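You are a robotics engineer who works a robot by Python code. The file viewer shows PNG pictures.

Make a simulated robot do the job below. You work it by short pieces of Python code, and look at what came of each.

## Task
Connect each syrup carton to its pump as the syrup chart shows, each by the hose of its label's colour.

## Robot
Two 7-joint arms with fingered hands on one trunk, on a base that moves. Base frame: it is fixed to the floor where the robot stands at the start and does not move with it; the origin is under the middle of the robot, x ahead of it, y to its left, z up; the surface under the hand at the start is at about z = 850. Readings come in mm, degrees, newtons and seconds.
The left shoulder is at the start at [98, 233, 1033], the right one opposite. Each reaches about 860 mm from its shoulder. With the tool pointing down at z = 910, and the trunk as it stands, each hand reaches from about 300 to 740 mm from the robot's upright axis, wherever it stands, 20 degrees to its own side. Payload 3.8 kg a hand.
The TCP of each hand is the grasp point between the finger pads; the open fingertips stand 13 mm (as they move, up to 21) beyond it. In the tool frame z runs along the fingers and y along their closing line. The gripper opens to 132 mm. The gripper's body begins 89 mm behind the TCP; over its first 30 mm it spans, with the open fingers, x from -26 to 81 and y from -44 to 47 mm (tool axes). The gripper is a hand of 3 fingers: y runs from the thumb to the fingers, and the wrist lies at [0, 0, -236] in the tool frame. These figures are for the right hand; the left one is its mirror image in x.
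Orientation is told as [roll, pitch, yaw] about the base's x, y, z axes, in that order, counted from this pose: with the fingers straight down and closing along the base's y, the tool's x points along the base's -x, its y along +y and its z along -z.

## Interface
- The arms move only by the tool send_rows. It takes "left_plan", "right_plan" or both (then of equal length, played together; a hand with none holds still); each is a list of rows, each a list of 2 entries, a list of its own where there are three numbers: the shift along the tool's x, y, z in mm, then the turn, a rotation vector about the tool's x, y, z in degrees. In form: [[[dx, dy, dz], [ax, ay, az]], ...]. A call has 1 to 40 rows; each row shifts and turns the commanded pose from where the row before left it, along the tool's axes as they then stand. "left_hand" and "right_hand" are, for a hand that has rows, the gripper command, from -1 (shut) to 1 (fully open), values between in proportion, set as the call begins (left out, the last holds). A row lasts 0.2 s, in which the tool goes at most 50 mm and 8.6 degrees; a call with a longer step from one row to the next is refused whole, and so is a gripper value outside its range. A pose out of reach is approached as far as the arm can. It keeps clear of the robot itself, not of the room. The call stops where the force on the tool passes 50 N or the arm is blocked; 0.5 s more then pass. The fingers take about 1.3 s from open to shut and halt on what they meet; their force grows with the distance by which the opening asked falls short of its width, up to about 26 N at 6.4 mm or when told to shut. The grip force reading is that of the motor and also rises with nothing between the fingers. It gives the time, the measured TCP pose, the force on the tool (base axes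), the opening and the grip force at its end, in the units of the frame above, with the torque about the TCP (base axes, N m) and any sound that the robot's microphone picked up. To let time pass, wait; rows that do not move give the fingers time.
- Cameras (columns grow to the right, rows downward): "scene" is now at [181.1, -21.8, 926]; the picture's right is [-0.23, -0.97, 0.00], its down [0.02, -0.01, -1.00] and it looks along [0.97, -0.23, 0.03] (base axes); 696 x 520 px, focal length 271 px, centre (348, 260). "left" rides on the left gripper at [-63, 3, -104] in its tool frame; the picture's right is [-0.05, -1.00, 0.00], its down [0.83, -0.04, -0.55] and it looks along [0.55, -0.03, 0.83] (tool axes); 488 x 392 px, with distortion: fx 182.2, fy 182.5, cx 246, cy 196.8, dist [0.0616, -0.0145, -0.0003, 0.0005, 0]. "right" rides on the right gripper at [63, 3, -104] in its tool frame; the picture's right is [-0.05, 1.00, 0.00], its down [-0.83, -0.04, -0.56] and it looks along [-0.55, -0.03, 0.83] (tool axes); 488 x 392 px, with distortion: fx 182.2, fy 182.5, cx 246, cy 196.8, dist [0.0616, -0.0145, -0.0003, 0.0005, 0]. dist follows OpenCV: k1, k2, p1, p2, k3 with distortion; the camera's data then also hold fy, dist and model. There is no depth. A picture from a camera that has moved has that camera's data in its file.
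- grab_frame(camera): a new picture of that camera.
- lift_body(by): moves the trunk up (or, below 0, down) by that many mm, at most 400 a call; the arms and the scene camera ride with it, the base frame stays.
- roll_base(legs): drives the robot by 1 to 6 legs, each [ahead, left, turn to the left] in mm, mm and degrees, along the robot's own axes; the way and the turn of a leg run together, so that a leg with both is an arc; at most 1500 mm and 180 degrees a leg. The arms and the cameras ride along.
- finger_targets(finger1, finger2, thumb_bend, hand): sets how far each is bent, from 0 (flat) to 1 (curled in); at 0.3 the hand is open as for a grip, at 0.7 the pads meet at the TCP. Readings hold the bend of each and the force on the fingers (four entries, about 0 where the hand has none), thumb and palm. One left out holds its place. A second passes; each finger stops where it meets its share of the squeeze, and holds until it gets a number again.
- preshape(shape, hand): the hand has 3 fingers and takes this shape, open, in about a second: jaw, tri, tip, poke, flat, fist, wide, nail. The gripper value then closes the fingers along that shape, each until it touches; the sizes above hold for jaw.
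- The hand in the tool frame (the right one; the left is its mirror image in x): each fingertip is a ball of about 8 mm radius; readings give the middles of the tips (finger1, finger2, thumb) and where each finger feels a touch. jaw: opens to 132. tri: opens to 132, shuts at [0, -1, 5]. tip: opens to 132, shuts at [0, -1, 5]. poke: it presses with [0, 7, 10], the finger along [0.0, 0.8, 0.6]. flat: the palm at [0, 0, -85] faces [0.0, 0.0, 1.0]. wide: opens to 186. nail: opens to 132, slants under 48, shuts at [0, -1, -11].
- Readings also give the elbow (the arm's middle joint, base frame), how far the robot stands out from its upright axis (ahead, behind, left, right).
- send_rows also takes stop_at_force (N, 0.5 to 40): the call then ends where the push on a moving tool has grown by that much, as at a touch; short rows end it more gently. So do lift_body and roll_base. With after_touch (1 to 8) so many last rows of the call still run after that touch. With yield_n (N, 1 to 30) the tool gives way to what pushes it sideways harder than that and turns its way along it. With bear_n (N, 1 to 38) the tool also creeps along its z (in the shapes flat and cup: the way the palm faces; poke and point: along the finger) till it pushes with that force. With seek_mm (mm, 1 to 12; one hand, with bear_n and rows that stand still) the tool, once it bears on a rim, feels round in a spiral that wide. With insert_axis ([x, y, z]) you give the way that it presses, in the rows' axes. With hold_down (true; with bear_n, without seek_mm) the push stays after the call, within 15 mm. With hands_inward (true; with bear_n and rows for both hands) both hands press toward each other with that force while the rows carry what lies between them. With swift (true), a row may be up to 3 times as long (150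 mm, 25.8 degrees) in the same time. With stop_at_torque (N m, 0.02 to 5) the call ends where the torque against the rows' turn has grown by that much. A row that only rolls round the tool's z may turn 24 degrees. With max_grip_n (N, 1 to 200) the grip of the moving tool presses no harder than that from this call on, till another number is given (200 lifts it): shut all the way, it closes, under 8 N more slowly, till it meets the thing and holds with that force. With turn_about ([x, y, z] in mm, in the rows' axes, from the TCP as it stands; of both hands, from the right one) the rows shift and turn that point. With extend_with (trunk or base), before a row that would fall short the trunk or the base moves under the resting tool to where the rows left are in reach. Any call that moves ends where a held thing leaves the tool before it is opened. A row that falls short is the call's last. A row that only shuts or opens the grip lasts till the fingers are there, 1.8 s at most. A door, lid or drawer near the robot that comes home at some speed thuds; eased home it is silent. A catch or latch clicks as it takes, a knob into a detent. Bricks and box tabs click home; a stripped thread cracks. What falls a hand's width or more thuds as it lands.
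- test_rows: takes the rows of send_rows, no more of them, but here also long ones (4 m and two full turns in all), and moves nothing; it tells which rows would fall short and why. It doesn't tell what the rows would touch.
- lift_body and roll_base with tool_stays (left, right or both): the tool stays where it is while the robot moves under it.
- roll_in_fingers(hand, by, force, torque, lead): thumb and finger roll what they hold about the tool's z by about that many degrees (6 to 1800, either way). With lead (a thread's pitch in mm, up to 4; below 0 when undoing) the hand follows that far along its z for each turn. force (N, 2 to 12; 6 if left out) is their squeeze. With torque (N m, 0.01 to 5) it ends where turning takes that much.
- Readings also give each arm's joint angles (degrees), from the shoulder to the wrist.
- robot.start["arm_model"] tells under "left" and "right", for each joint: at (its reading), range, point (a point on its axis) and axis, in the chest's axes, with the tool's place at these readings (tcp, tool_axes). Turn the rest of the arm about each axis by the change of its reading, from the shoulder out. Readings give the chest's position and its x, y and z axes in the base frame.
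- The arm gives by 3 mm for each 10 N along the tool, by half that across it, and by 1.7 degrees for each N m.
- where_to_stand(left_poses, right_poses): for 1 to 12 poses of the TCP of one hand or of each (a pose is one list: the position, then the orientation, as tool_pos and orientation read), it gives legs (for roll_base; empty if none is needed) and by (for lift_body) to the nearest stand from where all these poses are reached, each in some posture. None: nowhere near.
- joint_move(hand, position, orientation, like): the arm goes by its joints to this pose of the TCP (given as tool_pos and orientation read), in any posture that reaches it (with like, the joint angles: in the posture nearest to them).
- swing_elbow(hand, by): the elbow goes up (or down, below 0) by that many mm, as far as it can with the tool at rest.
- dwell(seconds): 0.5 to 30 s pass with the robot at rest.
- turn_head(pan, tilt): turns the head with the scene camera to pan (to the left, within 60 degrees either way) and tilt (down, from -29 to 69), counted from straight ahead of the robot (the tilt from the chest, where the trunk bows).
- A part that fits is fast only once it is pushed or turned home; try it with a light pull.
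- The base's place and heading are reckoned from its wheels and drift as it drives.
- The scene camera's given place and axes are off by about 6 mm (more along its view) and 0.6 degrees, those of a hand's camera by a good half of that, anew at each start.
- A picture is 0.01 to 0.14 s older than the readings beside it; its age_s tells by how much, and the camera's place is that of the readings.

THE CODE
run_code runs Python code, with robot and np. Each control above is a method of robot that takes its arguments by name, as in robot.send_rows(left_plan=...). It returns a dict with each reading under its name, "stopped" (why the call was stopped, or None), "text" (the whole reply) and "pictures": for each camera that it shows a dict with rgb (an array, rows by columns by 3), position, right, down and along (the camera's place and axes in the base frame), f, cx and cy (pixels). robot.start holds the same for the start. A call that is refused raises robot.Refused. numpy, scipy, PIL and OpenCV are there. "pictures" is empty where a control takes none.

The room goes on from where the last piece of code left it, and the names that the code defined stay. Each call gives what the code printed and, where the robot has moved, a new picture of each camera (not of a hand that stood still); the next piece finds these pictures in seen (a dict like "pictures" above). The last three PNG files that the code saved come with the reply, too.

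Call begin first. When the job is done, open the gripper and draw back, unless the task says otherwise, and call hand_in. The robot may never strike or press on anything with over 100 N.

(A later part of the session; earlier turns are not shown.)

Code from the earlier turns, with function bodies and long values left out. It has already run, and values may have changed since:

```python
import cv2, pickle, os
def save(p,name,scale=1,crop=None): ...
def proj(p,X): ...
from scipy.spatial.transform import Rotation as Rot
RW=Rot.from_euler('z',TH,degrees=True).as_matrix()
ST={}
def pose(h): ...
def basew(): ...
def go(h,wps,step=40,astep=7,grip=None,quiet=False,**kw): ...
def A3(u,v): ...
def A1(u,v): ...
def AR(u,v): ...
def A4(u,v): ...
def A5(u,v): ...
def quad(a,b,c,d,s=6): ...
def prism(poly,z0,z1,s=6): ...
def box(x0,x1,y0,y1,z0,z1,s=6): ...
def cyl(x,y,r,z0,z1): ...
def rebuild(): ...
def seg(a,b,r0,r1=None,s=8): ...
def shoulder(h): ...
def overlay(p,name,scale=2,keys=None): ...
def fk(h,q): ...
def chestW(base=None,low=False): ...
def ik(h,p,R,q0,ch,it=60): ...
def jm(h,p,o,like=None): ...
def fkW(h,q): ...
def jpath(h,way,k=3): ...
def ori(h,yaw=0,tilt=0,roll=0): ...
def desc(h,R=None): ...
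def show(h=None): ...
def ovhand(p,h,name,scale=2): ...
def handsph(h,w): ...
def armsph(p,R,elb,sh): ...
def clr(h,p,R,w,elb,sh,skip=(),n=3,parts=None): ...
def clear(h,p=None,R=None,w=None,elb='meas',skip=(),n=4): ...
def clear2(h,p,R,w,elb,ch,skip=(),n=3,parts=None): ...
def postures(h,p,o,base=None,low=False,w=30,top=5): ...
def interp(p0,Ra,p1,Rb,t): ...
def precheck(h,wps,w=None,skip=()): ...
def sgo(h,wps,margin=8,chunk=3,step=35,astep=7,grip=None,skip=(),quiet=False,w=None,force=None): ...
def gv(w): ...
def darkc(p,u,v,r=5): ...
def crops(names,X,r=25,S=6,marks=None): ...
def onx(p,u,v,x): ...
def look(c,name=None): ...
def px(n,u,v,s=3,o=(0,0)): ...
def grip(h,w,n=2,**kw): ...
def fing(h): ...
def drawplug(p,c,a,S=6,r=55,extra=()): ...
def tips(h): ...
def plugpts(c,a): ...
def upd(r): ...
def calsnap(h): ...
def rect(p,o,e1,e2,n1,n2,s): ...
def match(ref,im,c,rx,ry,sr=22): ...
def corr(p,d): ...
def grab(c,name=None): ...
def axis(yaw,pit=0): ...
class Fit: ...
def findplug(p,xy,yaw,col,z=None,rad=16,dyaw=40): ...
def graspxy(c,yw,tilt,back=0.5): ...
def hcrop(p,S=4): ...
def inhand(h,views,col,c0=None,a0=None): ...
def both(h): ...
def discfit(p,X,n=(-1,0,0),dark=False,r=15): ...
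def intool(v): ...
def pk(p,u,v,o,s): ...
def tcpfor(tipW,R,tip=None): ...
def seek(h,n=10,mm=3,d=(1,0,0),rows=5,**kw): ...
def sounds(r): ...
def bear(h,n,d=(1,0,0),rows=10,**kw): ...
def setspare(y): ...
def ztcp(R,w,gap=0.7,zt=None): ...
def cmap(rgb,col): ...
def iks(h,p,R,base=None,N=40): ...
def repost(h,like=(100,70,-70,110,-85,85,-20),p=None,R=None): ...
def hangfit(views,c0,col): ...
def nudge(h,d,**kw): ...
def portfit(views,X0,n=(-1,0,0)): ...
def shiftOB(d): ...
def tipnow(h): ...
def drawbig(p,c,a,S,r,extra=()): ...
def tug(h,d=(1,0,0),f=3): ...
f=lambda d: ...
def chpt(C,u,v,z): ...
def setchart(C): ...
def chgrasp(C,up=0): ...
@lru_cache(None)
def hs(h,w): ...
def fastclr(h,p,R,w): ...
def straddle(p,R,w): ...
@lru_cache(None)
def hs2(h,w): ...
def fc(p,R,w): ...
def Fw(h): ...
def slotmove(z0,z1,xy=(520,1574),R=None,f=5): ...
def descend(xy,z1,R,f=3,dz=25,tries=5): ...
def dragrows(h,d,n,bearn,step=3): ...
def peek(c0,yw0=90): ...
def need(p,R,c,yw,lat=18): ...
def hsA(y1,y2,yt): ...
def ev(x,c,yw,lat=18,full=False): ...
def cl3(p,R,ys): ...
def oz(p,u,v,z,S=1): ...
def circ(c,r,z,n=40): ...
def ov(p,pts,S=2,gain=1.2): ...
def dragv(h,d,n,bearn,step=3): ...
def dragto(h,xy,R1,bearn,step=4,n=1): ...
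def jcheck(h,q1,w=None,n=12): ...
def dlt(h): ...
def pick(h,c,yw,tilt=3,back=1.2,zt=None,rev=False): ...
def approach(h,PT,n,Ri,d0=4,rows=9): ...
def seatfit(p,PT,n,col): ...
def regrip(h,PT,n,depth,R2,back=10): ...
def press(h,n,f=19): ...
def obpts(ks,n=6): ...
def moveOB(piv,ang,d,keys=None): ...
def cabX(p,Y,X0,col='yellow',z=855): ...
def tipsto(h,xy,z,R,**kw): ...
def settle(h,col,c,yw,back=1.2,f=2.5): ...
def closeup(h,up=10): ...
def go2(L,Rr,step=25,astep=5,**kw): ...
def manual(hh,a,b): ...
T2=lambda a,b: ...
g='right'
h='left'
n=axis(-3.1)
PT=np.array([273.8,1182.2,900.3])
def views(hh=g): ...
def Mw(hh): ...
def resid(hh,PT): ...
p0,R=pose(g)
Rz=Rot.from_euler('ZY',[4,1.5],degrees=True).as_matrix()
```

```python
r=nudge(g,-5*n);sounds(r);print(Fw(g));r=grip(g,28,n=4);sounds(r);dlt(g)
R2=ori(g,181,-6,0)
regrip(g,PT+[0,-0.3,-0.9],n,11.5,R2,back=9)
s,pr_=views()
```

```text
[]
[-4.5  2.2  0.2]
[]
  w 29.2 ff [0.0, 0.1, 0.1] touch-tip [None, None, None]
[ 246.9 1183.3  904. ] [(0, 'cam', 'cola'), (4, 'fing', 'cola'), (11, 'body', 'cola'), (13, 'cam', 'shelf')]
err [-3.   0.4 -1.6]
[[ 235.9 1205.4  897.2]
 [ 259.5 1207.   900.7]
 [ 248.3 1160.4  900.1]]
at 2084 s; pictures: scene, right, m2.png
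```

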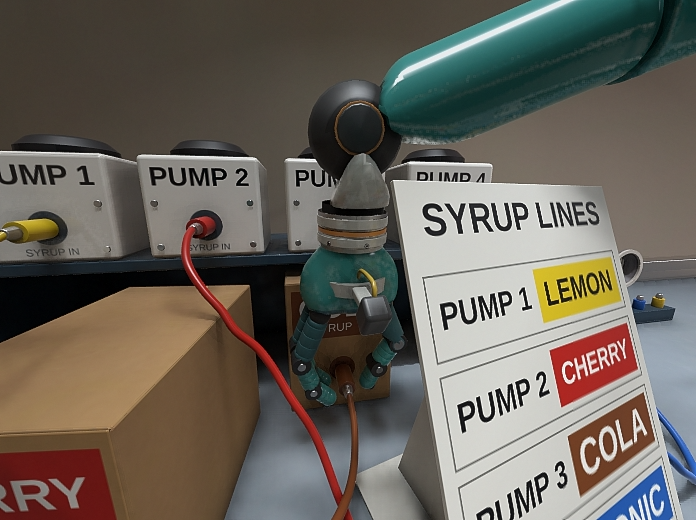

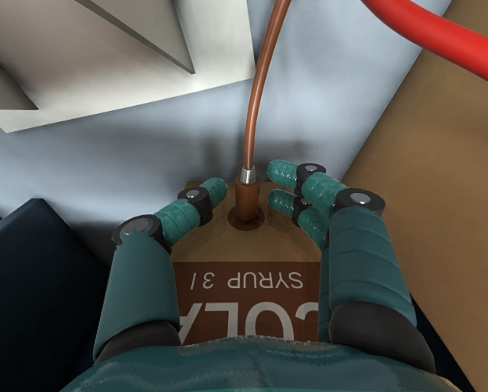

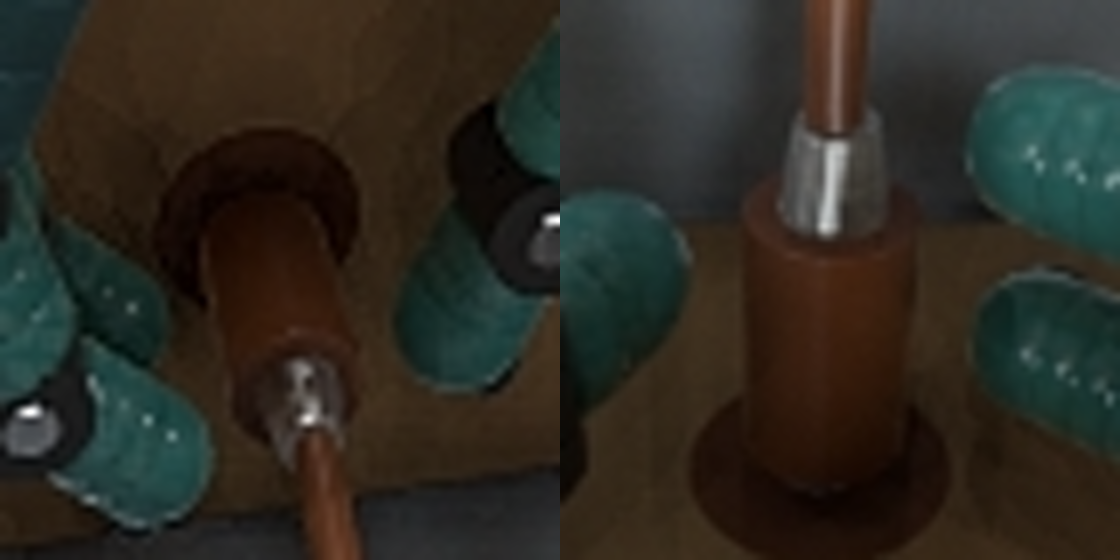

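```python
_upd0=upd
def upd(r):
    for l in r['text'].split('\n'):
        if 'heard' in l or 'sound' in l: print('   !!',r.get('time_s'),l)
    return _upd0(r)
nudge(g,2.0*n)
sn=press(g,n,f=19);print('snap',sn);resid(g,PT)
s,pr_=views();dlt(h)
```

```text
  w 13.8 ff [7.5, 8.6, 14.7] touch-tip [[-4.7, -2.6, 1.4], [1.1, -5.7, -1.2], [-0.4, 5.5, 0.9]]
[ 248.2 1183.3  903.3] [-1.3  0.7  0.5]
   !! 2089.2 heard: snap
['heard: snap']
[5.1 1.  0.5] [-18.    0.2   0.4] None
  w 14.0 ff [14.4, 8.5, 17.2] touch-tip [[-5.1, -2.5, 1.7], [1.1, -5.6, -1.8], [0.1, 6.4, 0.3]]
snap True
F [-18.5   0.2   0.6] M at hole [18. 26. 89.] [ 253.5 1184.3  903.9]
  w 14.3 ff [2.4, 1.9, 4.3] touch-tip [[1.1, -6.4, 0.5], [-2.6, -7.2, 0.1], [-0.6, 7.8, 0.3]]
at 2090 s; pictures: scene, right, m2.png
```

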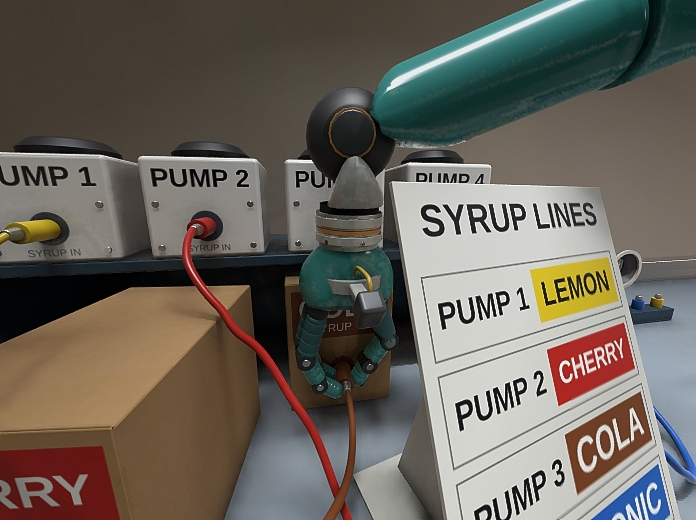

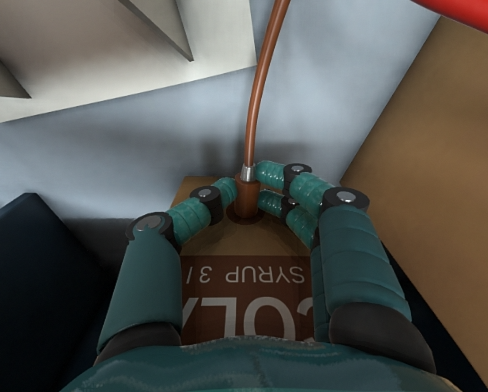

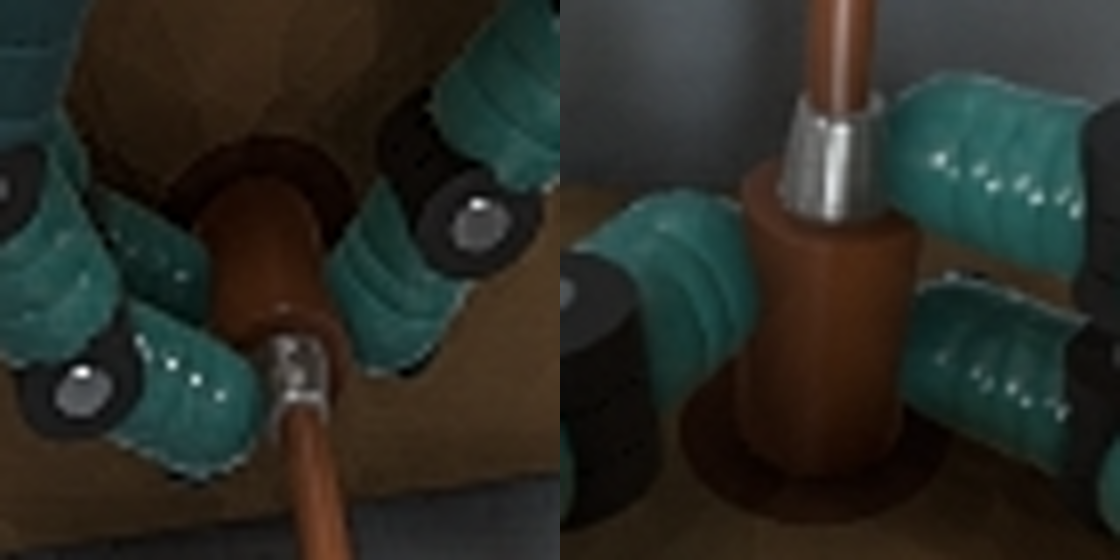

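```python
tug(g,n);r=grip(g,34,n=4);dlt(g)
Ru=ori(g,179.7,-2,0)
r=go(g,[((243,1184,915),ori(g,180,-4,0)),((234,1192,940),Ru)],step=4,astep=1.5,stop_at_force=4)
s,pr_=views();dlt(h)
print(precheck(g,[((233,1208,975),Ru),((233,1213,1010),Ru),((232,1215,1110),Ru)]))
```

```text
tug (N, mm): [(-14.9, -0.2), (-11.0, -0.4), (-6.7, -0.7), (-4.7, -0.9), (-3.4, -1.0), (-0.7, -1.1), (1.4, -1.3), (3.8, -1.8)]
  w 34.6 ff [0.0, 0.0, 0.0] touch-tip [None, None, None]
right pos [ 232.9 1192.6  938.8] yaw/tilt/roll [179.8  -1.8   0.1] F [ 0.4 -1.1  0.3] w 34.6 gf 0.0 elb [ 130.  924. 1262.] q [104.  47. -92. 104.  97. -73. -13.]
    clear [(18, 'cam', 'chart'), (21, 'fing', 'cola'), (27, 'cam', 'shelf')]
  w 14.3 ff [2.5, 1.8, 4.3] touch-tip [[0.6, -6.5, -0.1], [-1.5, -6.8, 0.0], [0.0, 7.2, 0.2]]
([((14, 'cam', 'chart'), [107.0, 46.0, -90.0, 103.0, 101.0, -76.0, -13.0]), ((14, 'cam', 'chart'), [110.0, 46.0, -88.0, 102.0, 104.0, -79.0, -13.0]), ((29, 'cam', 'pump3'), [118.0, 48.0, -83.0, 96.0, 113.0, -88.0, -17.0])], 0)
at 2101 s; pictures: scene, right, m2.png
```

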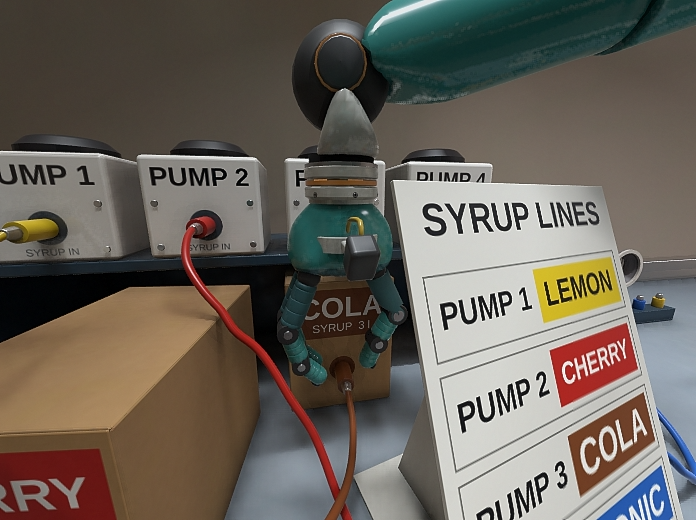

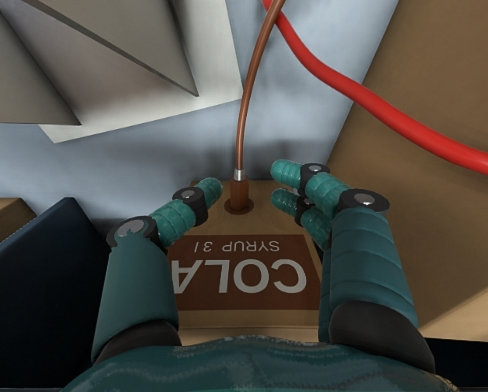

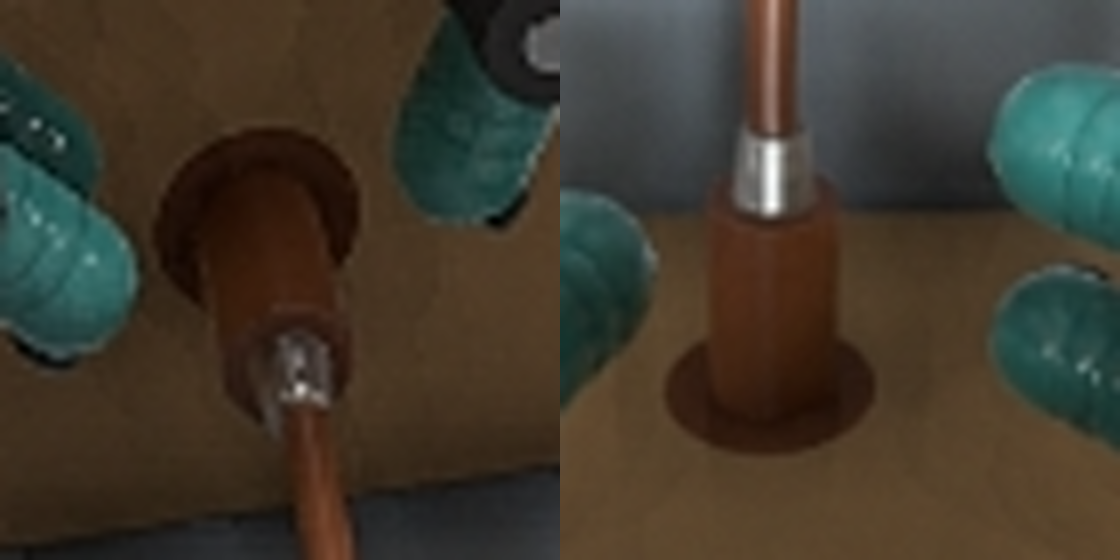

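```python
grip(g,12,n=3)
r=go(g,[((233,1208,975),Ru),((233,1214,1015),Ru)],step=5,astep=2,stop_at_force=4,quiet=True);print(r['stopped'])
if not r['stopped']:
    ok=sgo(g,[((230,1214,1110),Ru),((215,1195,1190),ori(g,180,-10,0)),((215,1040,1215),ori(g,215,-10,0))],step=20,astep=5,chunk=4)
dlt(h)
upd(robot.turn_head(pan=-5,tilt=12));s=look('scene');pr_=grab('right');pl_=grab('left')
X3,im=portfit([s,pr_],(299,1181,1066));save(cv2.resize(im,None,fx=2,fy=2),'m2.png');save(pl_,'m1.png',2)
```

```text
None
right pos [ 216.7 1040.1 1214.3] yaw/tilt/roll [-144.7   -9.8    0.1] F [0.6 0.1 0.1] w 12.2 gf 0.2 elb [   8.  801. 1344.] q [115.  78. -71. 103. 116. -98. -70.]
    clear [(98, 'fing', 'pump4'), (104, 'fing', 'chart'), (128, 'fing', 'pump3')]
  w 14.3 ff [2.5, 1.9, 4.3] touch-tip [[1.0, -5.8, 0.5], [-1.9, -7.4, -0.7], [-0.8, 6.8, 0.8]]
port [ 301.4 1180.7 1064.2] [1.3, 1.3]
at 2115 s; pictures: scene, right, m2.png, m1.png
```

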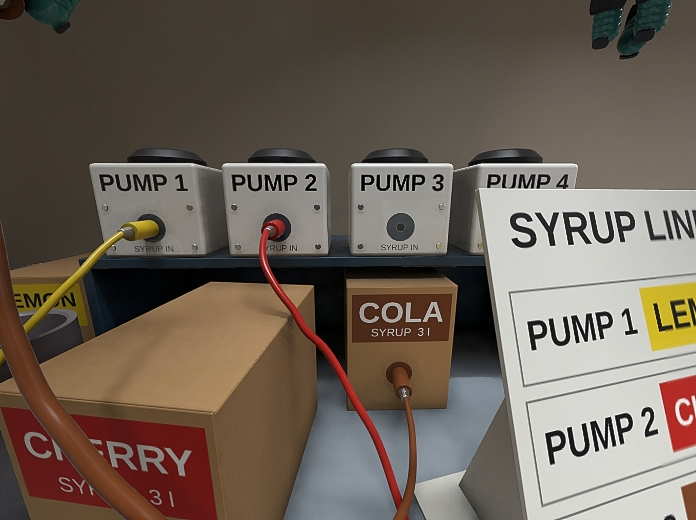

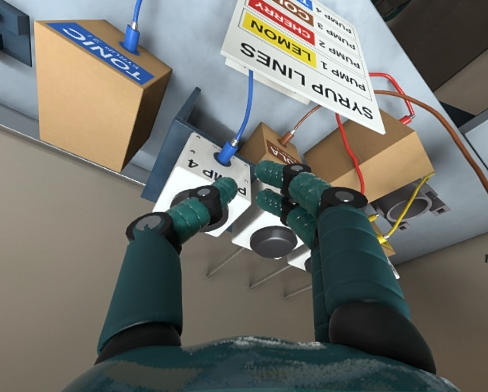

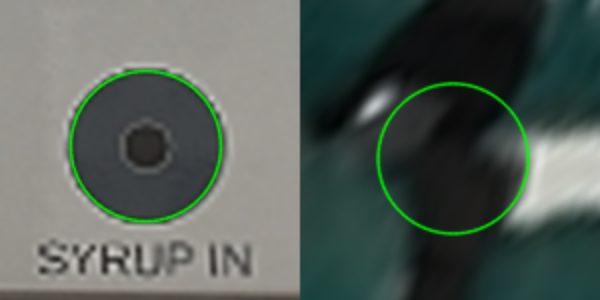

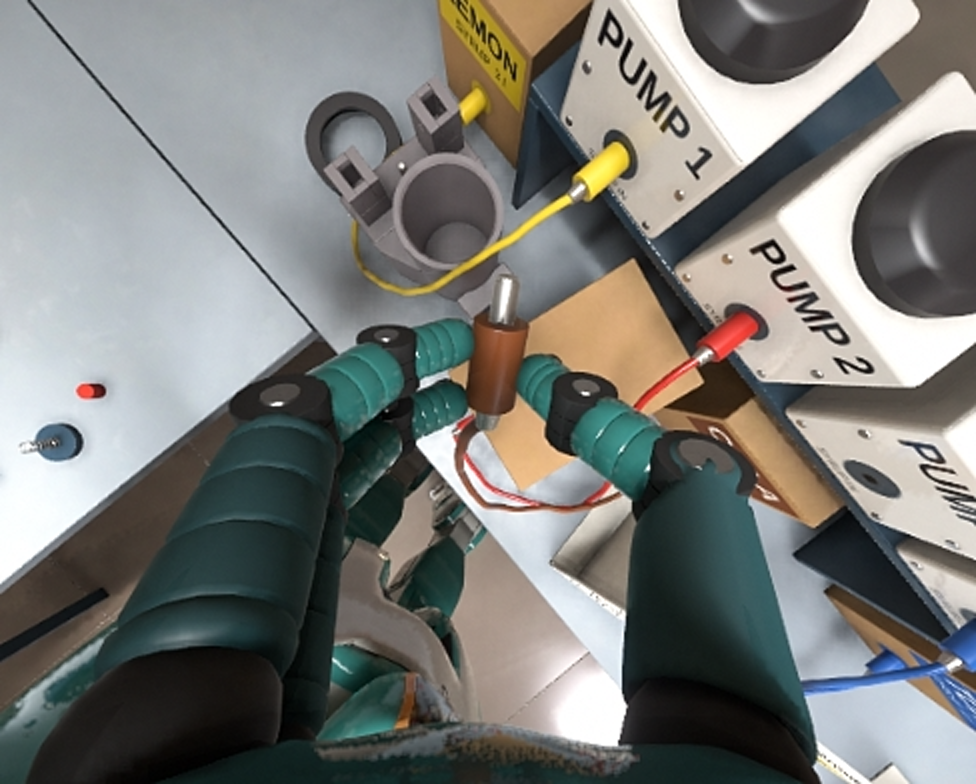

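```python
grip(g,90,n=6,max_grip_n=200)
s=look('scene');pr_=grab('right');pl_=grab('left')
X3,im=portfit([s,pr_,pl_],(300,1181,1065));save(cv2.resize(im,None,fx=2,fy=2),'m2.png')
print(portfit([s,pl_],X3)[0],portfit([s,pr_],X3)[0])
# face heading from the four pumps' top front edges
print('edge',[oz(s,u,v,1130) for u,v in((91,164),(198,164),(223,164),(329,164),(351,164),(453,164))])
W=[((190,1330,1185),ori(h,25,22,0)),((215,1250,1150),ori(h,8,12,0)),((240,1190,1090),ori(h,0,5,0)),((262,1181,1071),ori(h,0,3,0)),((282,1181,1071),ori(h,0,3,0))]
for x in precheck(h,W)[0]: print(x)
print(Fw(h),ST['left_moment'])
```

```text
port [ 301.  1180.5 1063.8] [1.8, 1.7, 0.4]
port [ 299.6 1182.2 1065.3] [0.0, 0.0]
port [ 301.2 1180.5 1063.9] [1.7, 1.7]
[ 299.6 1182.2 1065.3] [ 301.2 1180.5 1063.9]
edge [array([ 314.3, 1501.2, 1130. ]), array([ 307.2, 1392.7, 1130. ]), array([ 305.6, 1367.3, 1130. ]), array([ 298.5, 1259.2, 1130. ]), array([ 297.1, 1236.7, 1130. ]), array([ 290.3, 1132.1, 1130. ])]
((117, 'fing', 'pump2'), [141.0, 51.0, -94.0, 111.0, -67.0, 85.0, 18.0])
((77, 'fing', 'pump3'), [132.0, 40.0, -91.0, 96.0, -65.0, 82.0, -2.0])
((42, 'fing', 'pump3'), [124.0, 27.0, -91.0, 80.0, -64.0, 81.0, -15.0])
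((20, 'fing', 'pump3'), [121.0, 23.0, -91.0, 71.0, -64.0, 82.0, -20.0])
((0, 'fing', 'pump3'), [121.0, 21.0, -91.0, 65.0, -64.0, 83.0, -24.0])
[-0.1  0.7 -0.2] [0.06, 0.03, 0.0]
at 2118 s; pictures: scene, right, m2.png
```

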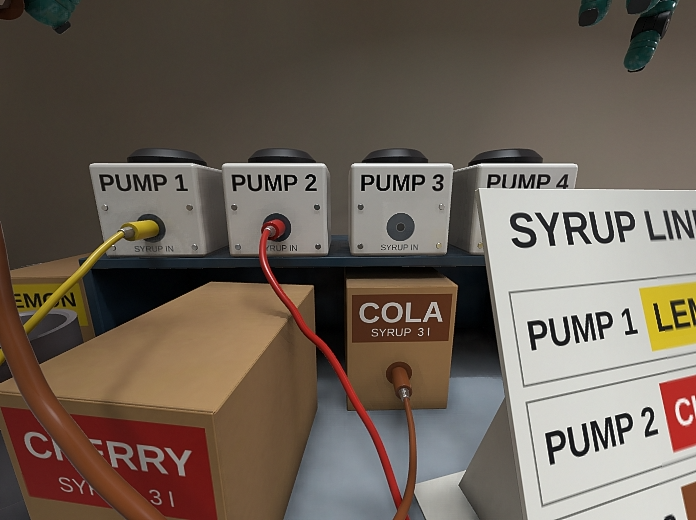

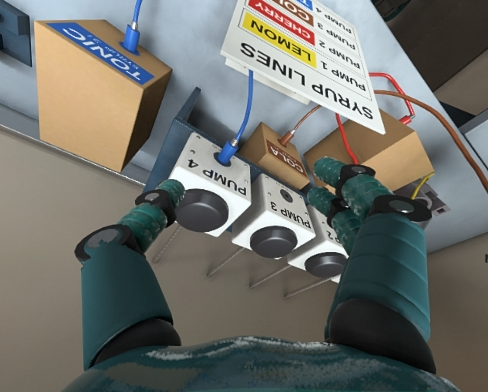

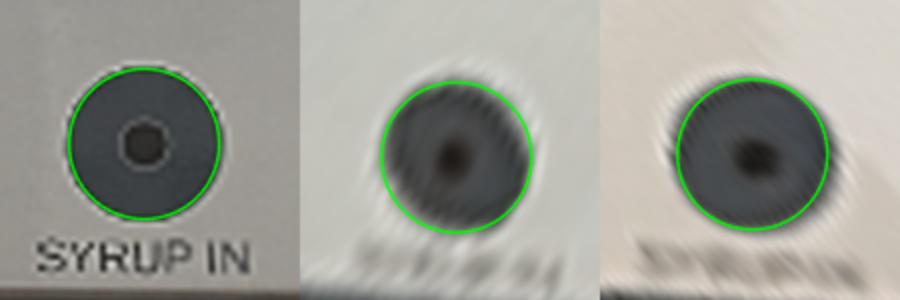

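```python
a_=oz(pl_,611,3,1130,2);b_=oz(pl_,737,170,1130,2);c_=oz(pl_,776,192,1130,2);d_=oz(pl_,918,388,1130,2);print(a_,b_,c_,d_)
e_=oz(pr_,160,208,1130);f_=oz(pr_,228,229,1130);print(e_,f_)
print(np.degrees(np.arctan2(-(a_-d_)[0],(a_-d_)[1])),np.degrees(np.arctan2(-(a_-e_)[0],(a_-e_)[1])))
ok=sgo(h,W[:2],step=12,astep=3,chunk=6);dlt(h)
upd(robot.turn_head(pan=-10,tilt=15))
V=both(h);s,pl_=V[0][0],V[1][0];pr_=grab('right');save(pr_,'m1.png',2)
p0,R=pose(h);c=p0+R@np.array([0,-2,5.]);a=R@np.array([-1,-.08,0])
save(np.hstack([drawplug(s,c,a,8,35),drawplug(pl_,c,a,5,56),drawplug(pr_,c,a,14,20)]),'m2.png')
```

```text
[ 308.1 1492.4 1130. ] [ 306.7 1398.4 1130. ] [ 313.9 1378.3 1130. ] [ 306.  1261.1 1130. ]
[ 370.6  994.6 1130. ] [ 363.9 1098.2 1130. ]
-0.5201808521478316 7.156179221284124
left pos [ 215.9 1250.9 1149. ] yaw/tilt/roll [ 8.2 12.2 -0.1] F [-0.2  0.2 -0.2] w 14.1 gf 4.9 elb [  83. 1532. 1401.] q [131.  40. -89.  96. -66.  82.  -2.]
    clear [(76, 'fing', 'pump3'), (79, 'fing', 'pump2'), (94, 'fing', 'chart')]
  w 14.1 ff [2.7, 1.3, 4.2] touch-tip [[0.4, -6.7, 0.0], [-2.5, -6.6, 0.6], [0.5, 6.4, 0.0]]
at 2125 s; pictures: scene, left, m1.png, m2.png
```

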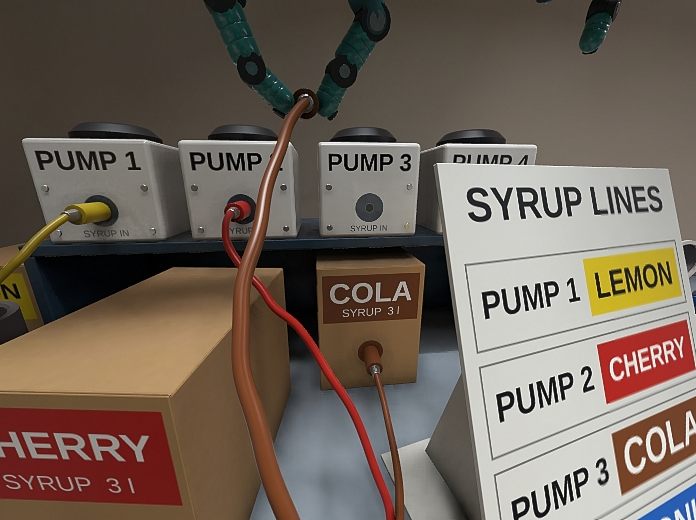

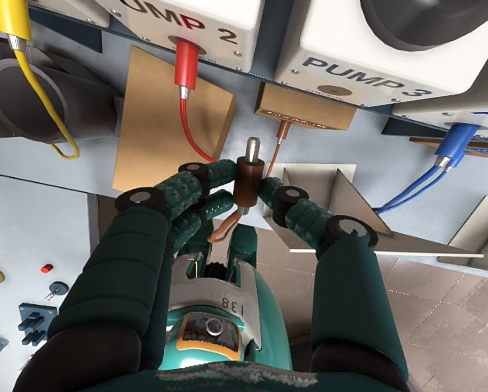

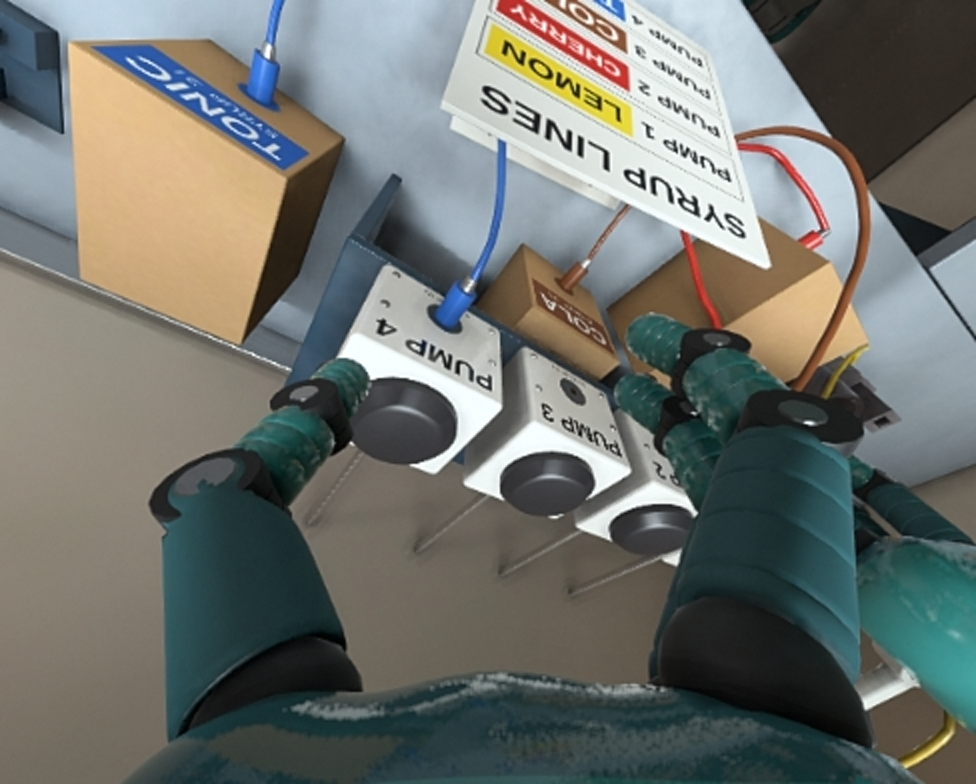

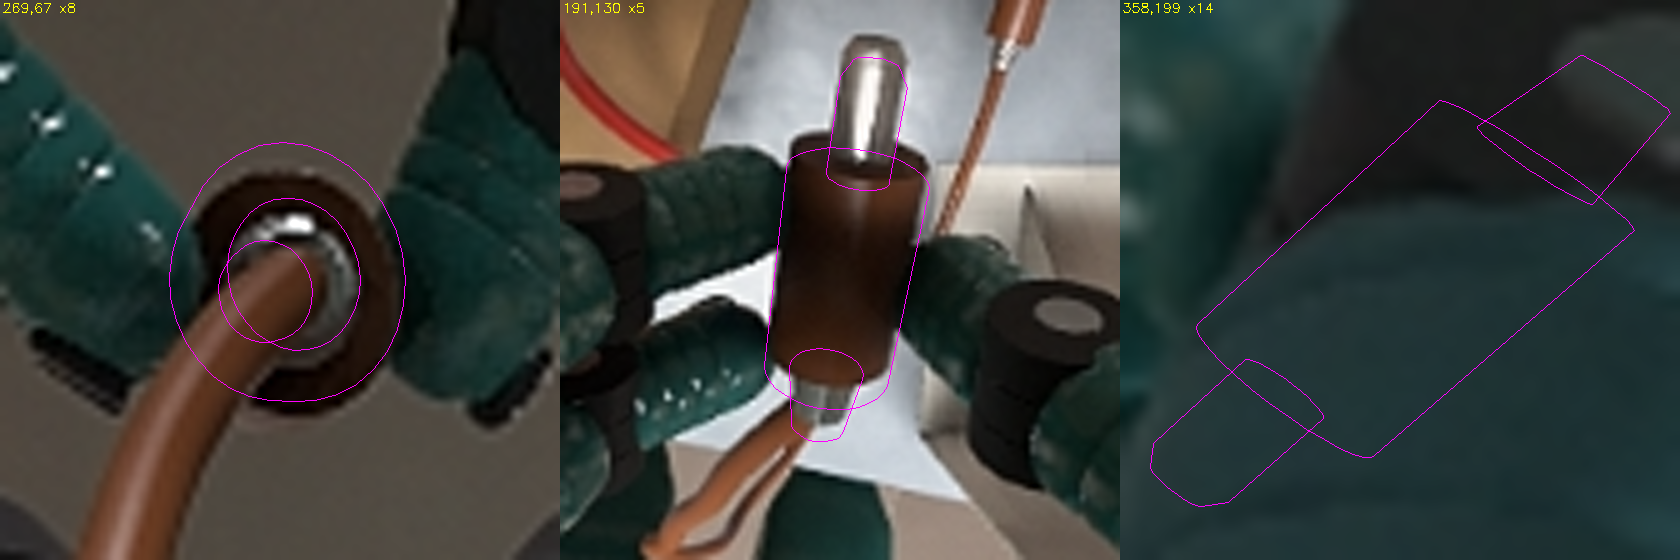

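```python
im=rect(pl_,np.array([400,1450,1031.]),np.array([0,-1.,0]),np.array([-1.,0,0]),900,400,.5);save(im,'m1.png')
im=rect(pl_,np.array([400,1450,1130.]),np.array([0,-1.,0]),np.array([-1.,0,0]),900,400,.5);save(im,'m2.png')
```

```text
at 2125 s; pictures: m1.png, m2.png
```

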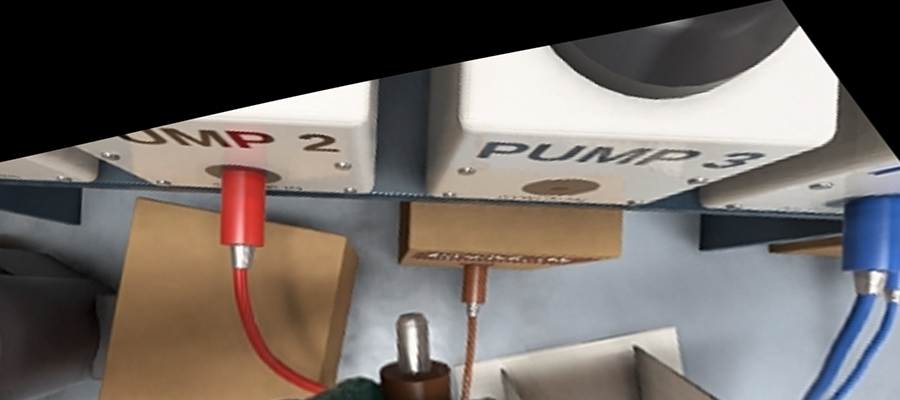

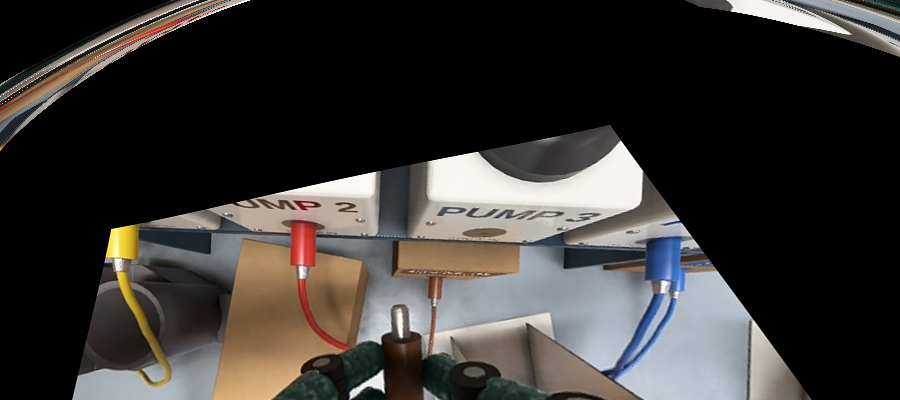

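```python
PT=np.array([300.3,1181.7,1065.2]);n=axis(-2.3);TIP=np.array([-31,-4.3,6.5]);Ri=ori(h,2.2,3,0)
ok=sgo(h,[((238,1205,1100),ori(h,4,6,0))],step=8,astep=2,chunk=6,quiet=True);dlt(h)
r=go(h,[(tcpfor(PT-12*n,Ri),Ri)],step=4,astep=1.5,stop_at_force=4);dlt(h)
V=both(h);s,pl_=V[0][0],V[1][0];pr_=grab('right');print(PT-tipnow(h))
p0,R=pose(h);a=R@np.array([-1,-.08,0.03]);a/=np.linalg.norm(a);c=tipnow(h)-29*a
save(np.hstack([drawplug(s,c,a,8,35,[PT]),drawplug(pl_,c+12*a,a,5,56,[PT]),drawplug(pr_,c+12*a,a,14,20,[PT])]),'m2.png');save(pr_,'m1.png',2)
```

```text
w 14.8 ff [2.8, 1.4, 4.2] touch-tip [[0.8, -6.4, -0.3], [-2.4, -6.0, -0.4], [-0.3, 6.7, 0.4]]
left pos [ 256.3 1184.3 1070.8] yaw/tilt/roll [2.  3.3 0. ] F [0.1 0.2 0.4] w 14.8 gf 5.3 elb [ 124. 1462. 1331.] q [122.  24. -91.  74. -65.  82. -16.]
    clear [(26, 'fing', 'pump3'), (28, 'cam', 'pump3'), (39, 'fing', 'shelf')]
  w 14.8 ff [2.7, 1.4, 4.2] touch-tip [[0.5, -5.5, 0.2], [-1.4, -5.5, 0.2], [-0.4, 8.1, 0.7]]
[12.5  0.6 -0.9]
at 2131 s; pictures: scene, left, m2.png, m1.png
```

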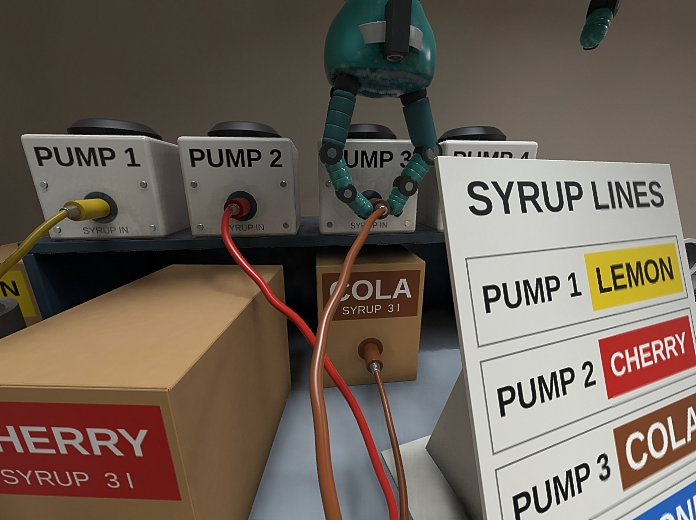

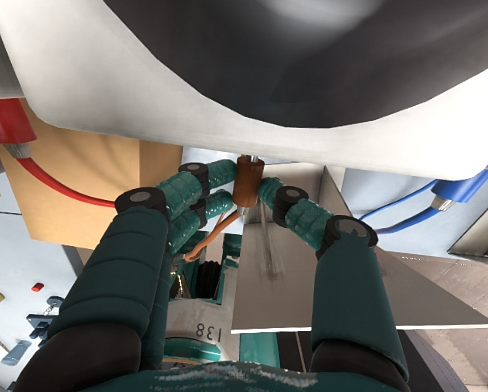

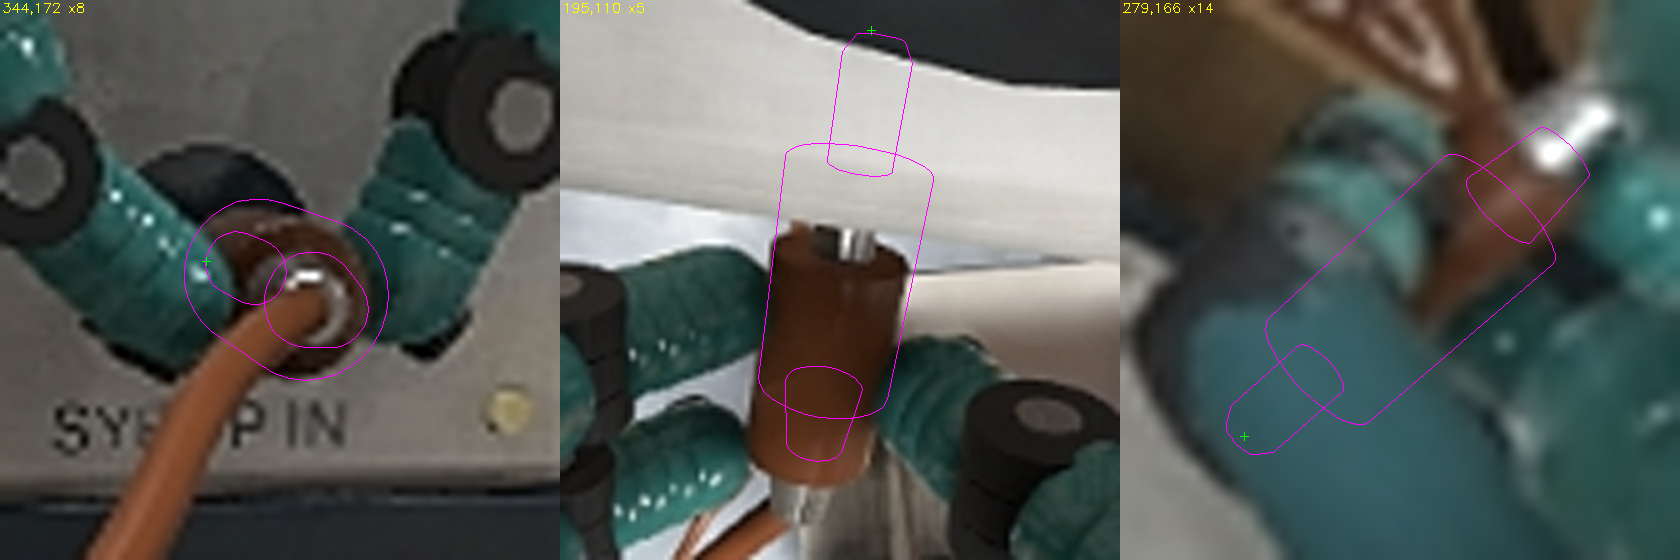

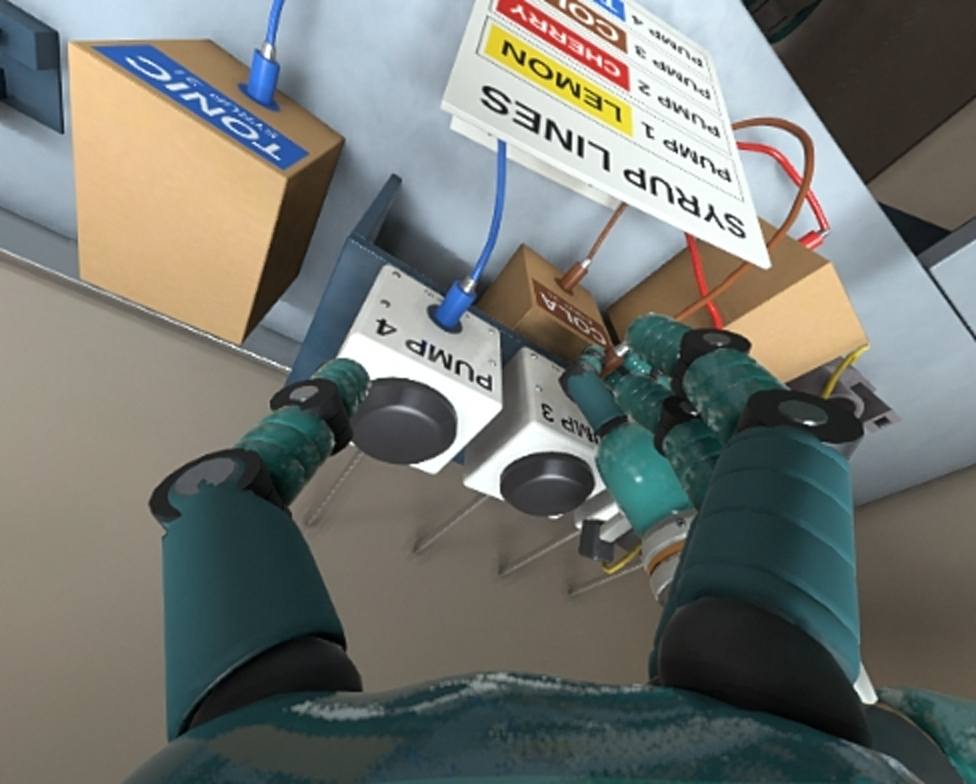

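```python
s=look('scene');print(s['position'],s['along'],s.get('age_s'))
pts=[PT,PT+[5.2,129,0],PT+[10.4,258,0],[273.8,1182.2,900.3],[143.6,1184.4,1099.8]]
im=cv2.resize(s['rgb'][120:400,180:480],None,fx=4,fy=4,interpolation=cv2.INTER_CUBIC)
for X in pts:
    for M in [np.array(X)+15*np.array([0,np.cos(t),np.sin(t)]) for t in np.linspace(0,6.28,40)]+[np.array(X)]:
        u,v=proj(s,M)[0];cv2.circle(im,(int((u-180+.5)*4),int((v-120+.5)*4)),1,(0,255,0),-1)
save(im,'m1.png');print(ST['chest position'],ST['chest axes'],ST['head pan, tilt'],basew())
```

```text
[   4.9 1252.2 1086.2] [ 1.  -0.2 -0.3] 0.037
[1435.9, 846.4, 1180.2] [[0.3326, -0.9324, -0.1412], [0.9419, 0.336, 0.0], [0.0475, -0.133, 0.99]] [-9.9, 15.0] [-196.4 1262.3   -0.1]
at 2131 s; pictures: scene, m1.png
```

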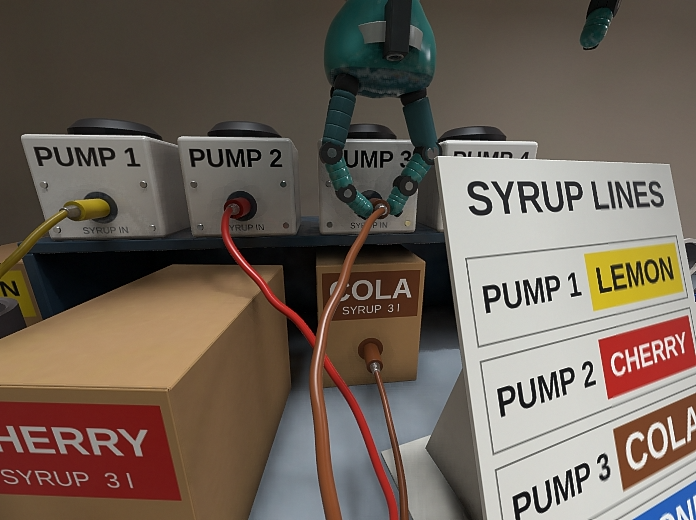

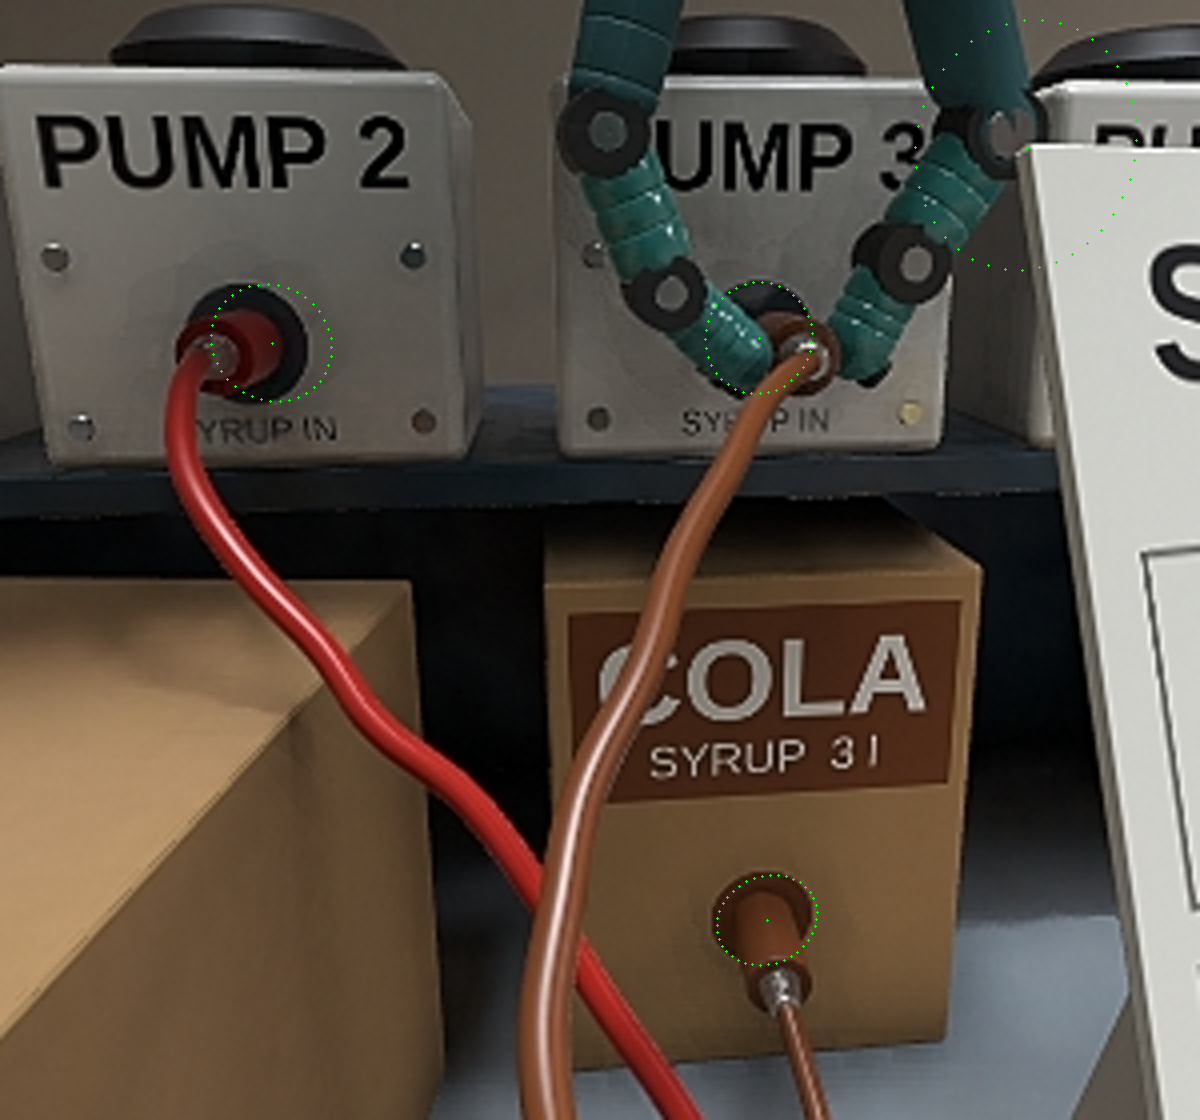

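```python
approach(h,PT+[0,0,0.3],n,Ri,rows=10)
def viewL():
    V=both(h);s,pl_=V[0][0],V[1][0];pr_=grab('right')
    u,v=proj(s,PT-12*n)[0].round().astype(int);u2,v2=proj(pr_,PT-15*n)[0].round().astype(int)
    save(np.hstack([cv2.resize(s['rgb'][v-35:v+35,u-35:u+35],None,fx=8,fy=8,interpolation=cv2.INTER_CUBIC),cv2.resize(pl_['rgb'][145:225,209:289],None,fx=7,fy=7,interpolation=cv2.INTER_CUBIC),cv2.resize(pr_['rgb'][v2-28:v2+28,u2-28:u2+28],None,fx=10,fy=10,interpolation=cv2.INTER_CUBIC)]),'m2.png');return s,pl_,pr_
_=viewL()
```

```text
err [-0.  -0.4  0.2]
True [ 0.6  1.9 -0.2] depth 0.5 [-0.8  0.3 -0.4]
  w 14.5 ff [2.7, 1.5, 4.3] touch-tip [[0.6, -7.2, 1.0], [-2.1, -5.3, 0.3], [0.2, 6.9, 0.6]]
at 2135 s; pictures: scene, left, m2.png
```

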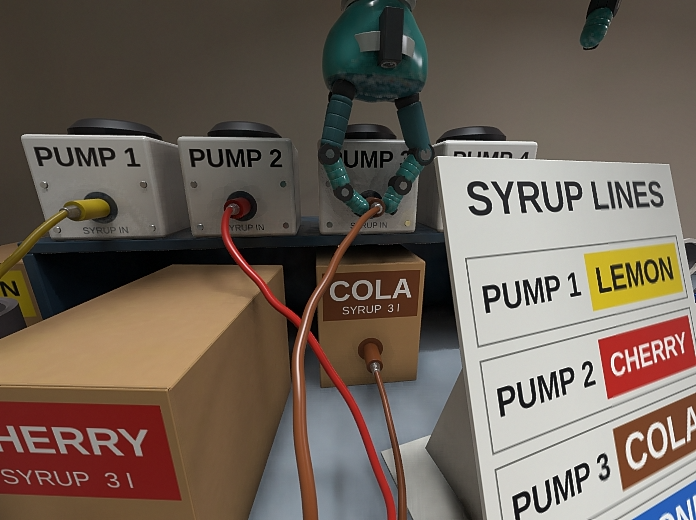

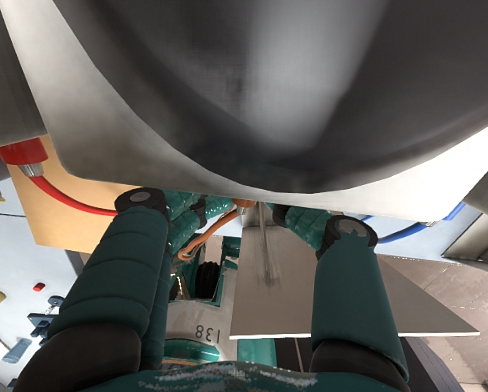

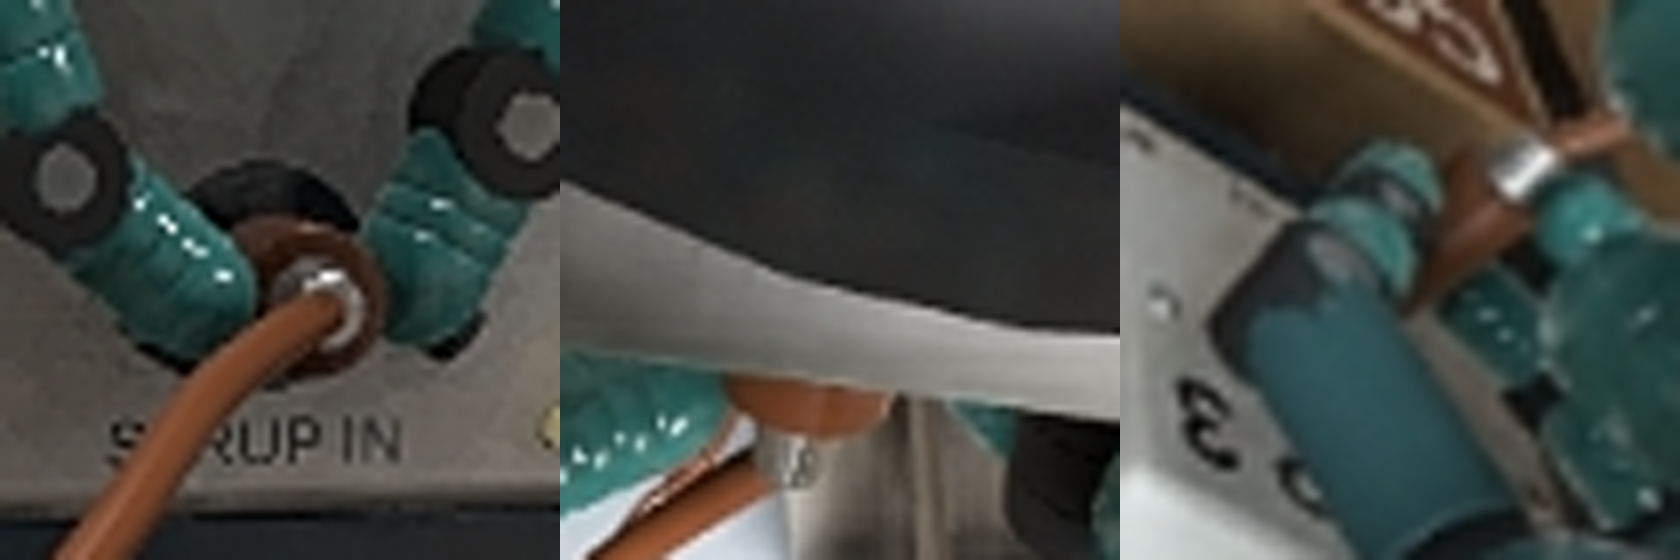

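```python
nudge(h,[-0.7,-1.6,0]);print(tipnow(h)-PT)
r=seek(h,8,3,d=n,max_grip_n=9,left_hand=-1);print(tipnow(h)-PT,'depth',(tipnow(h)-PT)@n);resid(h,PT);dlt(h)
_=viewL()
```

```text
[ 0.5  0.9 -1.7]
["left joints allow a turn about the tool's z of: [150.0, -220.0]", 'the left tool went since the first touch: [3.2, -6.5, 4.1]', 'trunk travel left (down, up): [-478.0, 4.0]', 'stopped in row 5 (left hand): it sank and bears again, or is held from two sides; the commanded pose is now the measured one']
[12.8 -0.1  3.8] depth 12.747644612398224
F [-3.4 -0.5 -0.6] M at hole [-22. -29.  52.] [ 281.8 1184.9 1075.5]
  w 14.9 ff [5.3, 2.1, 6.1] touch-tip [[0.4, -5.2, 2.7], [1.1, -5.6, 1.9], [-0.5, 6.5, 2.4]]
at 2148 s; pictures: scene, left, m2.png
```

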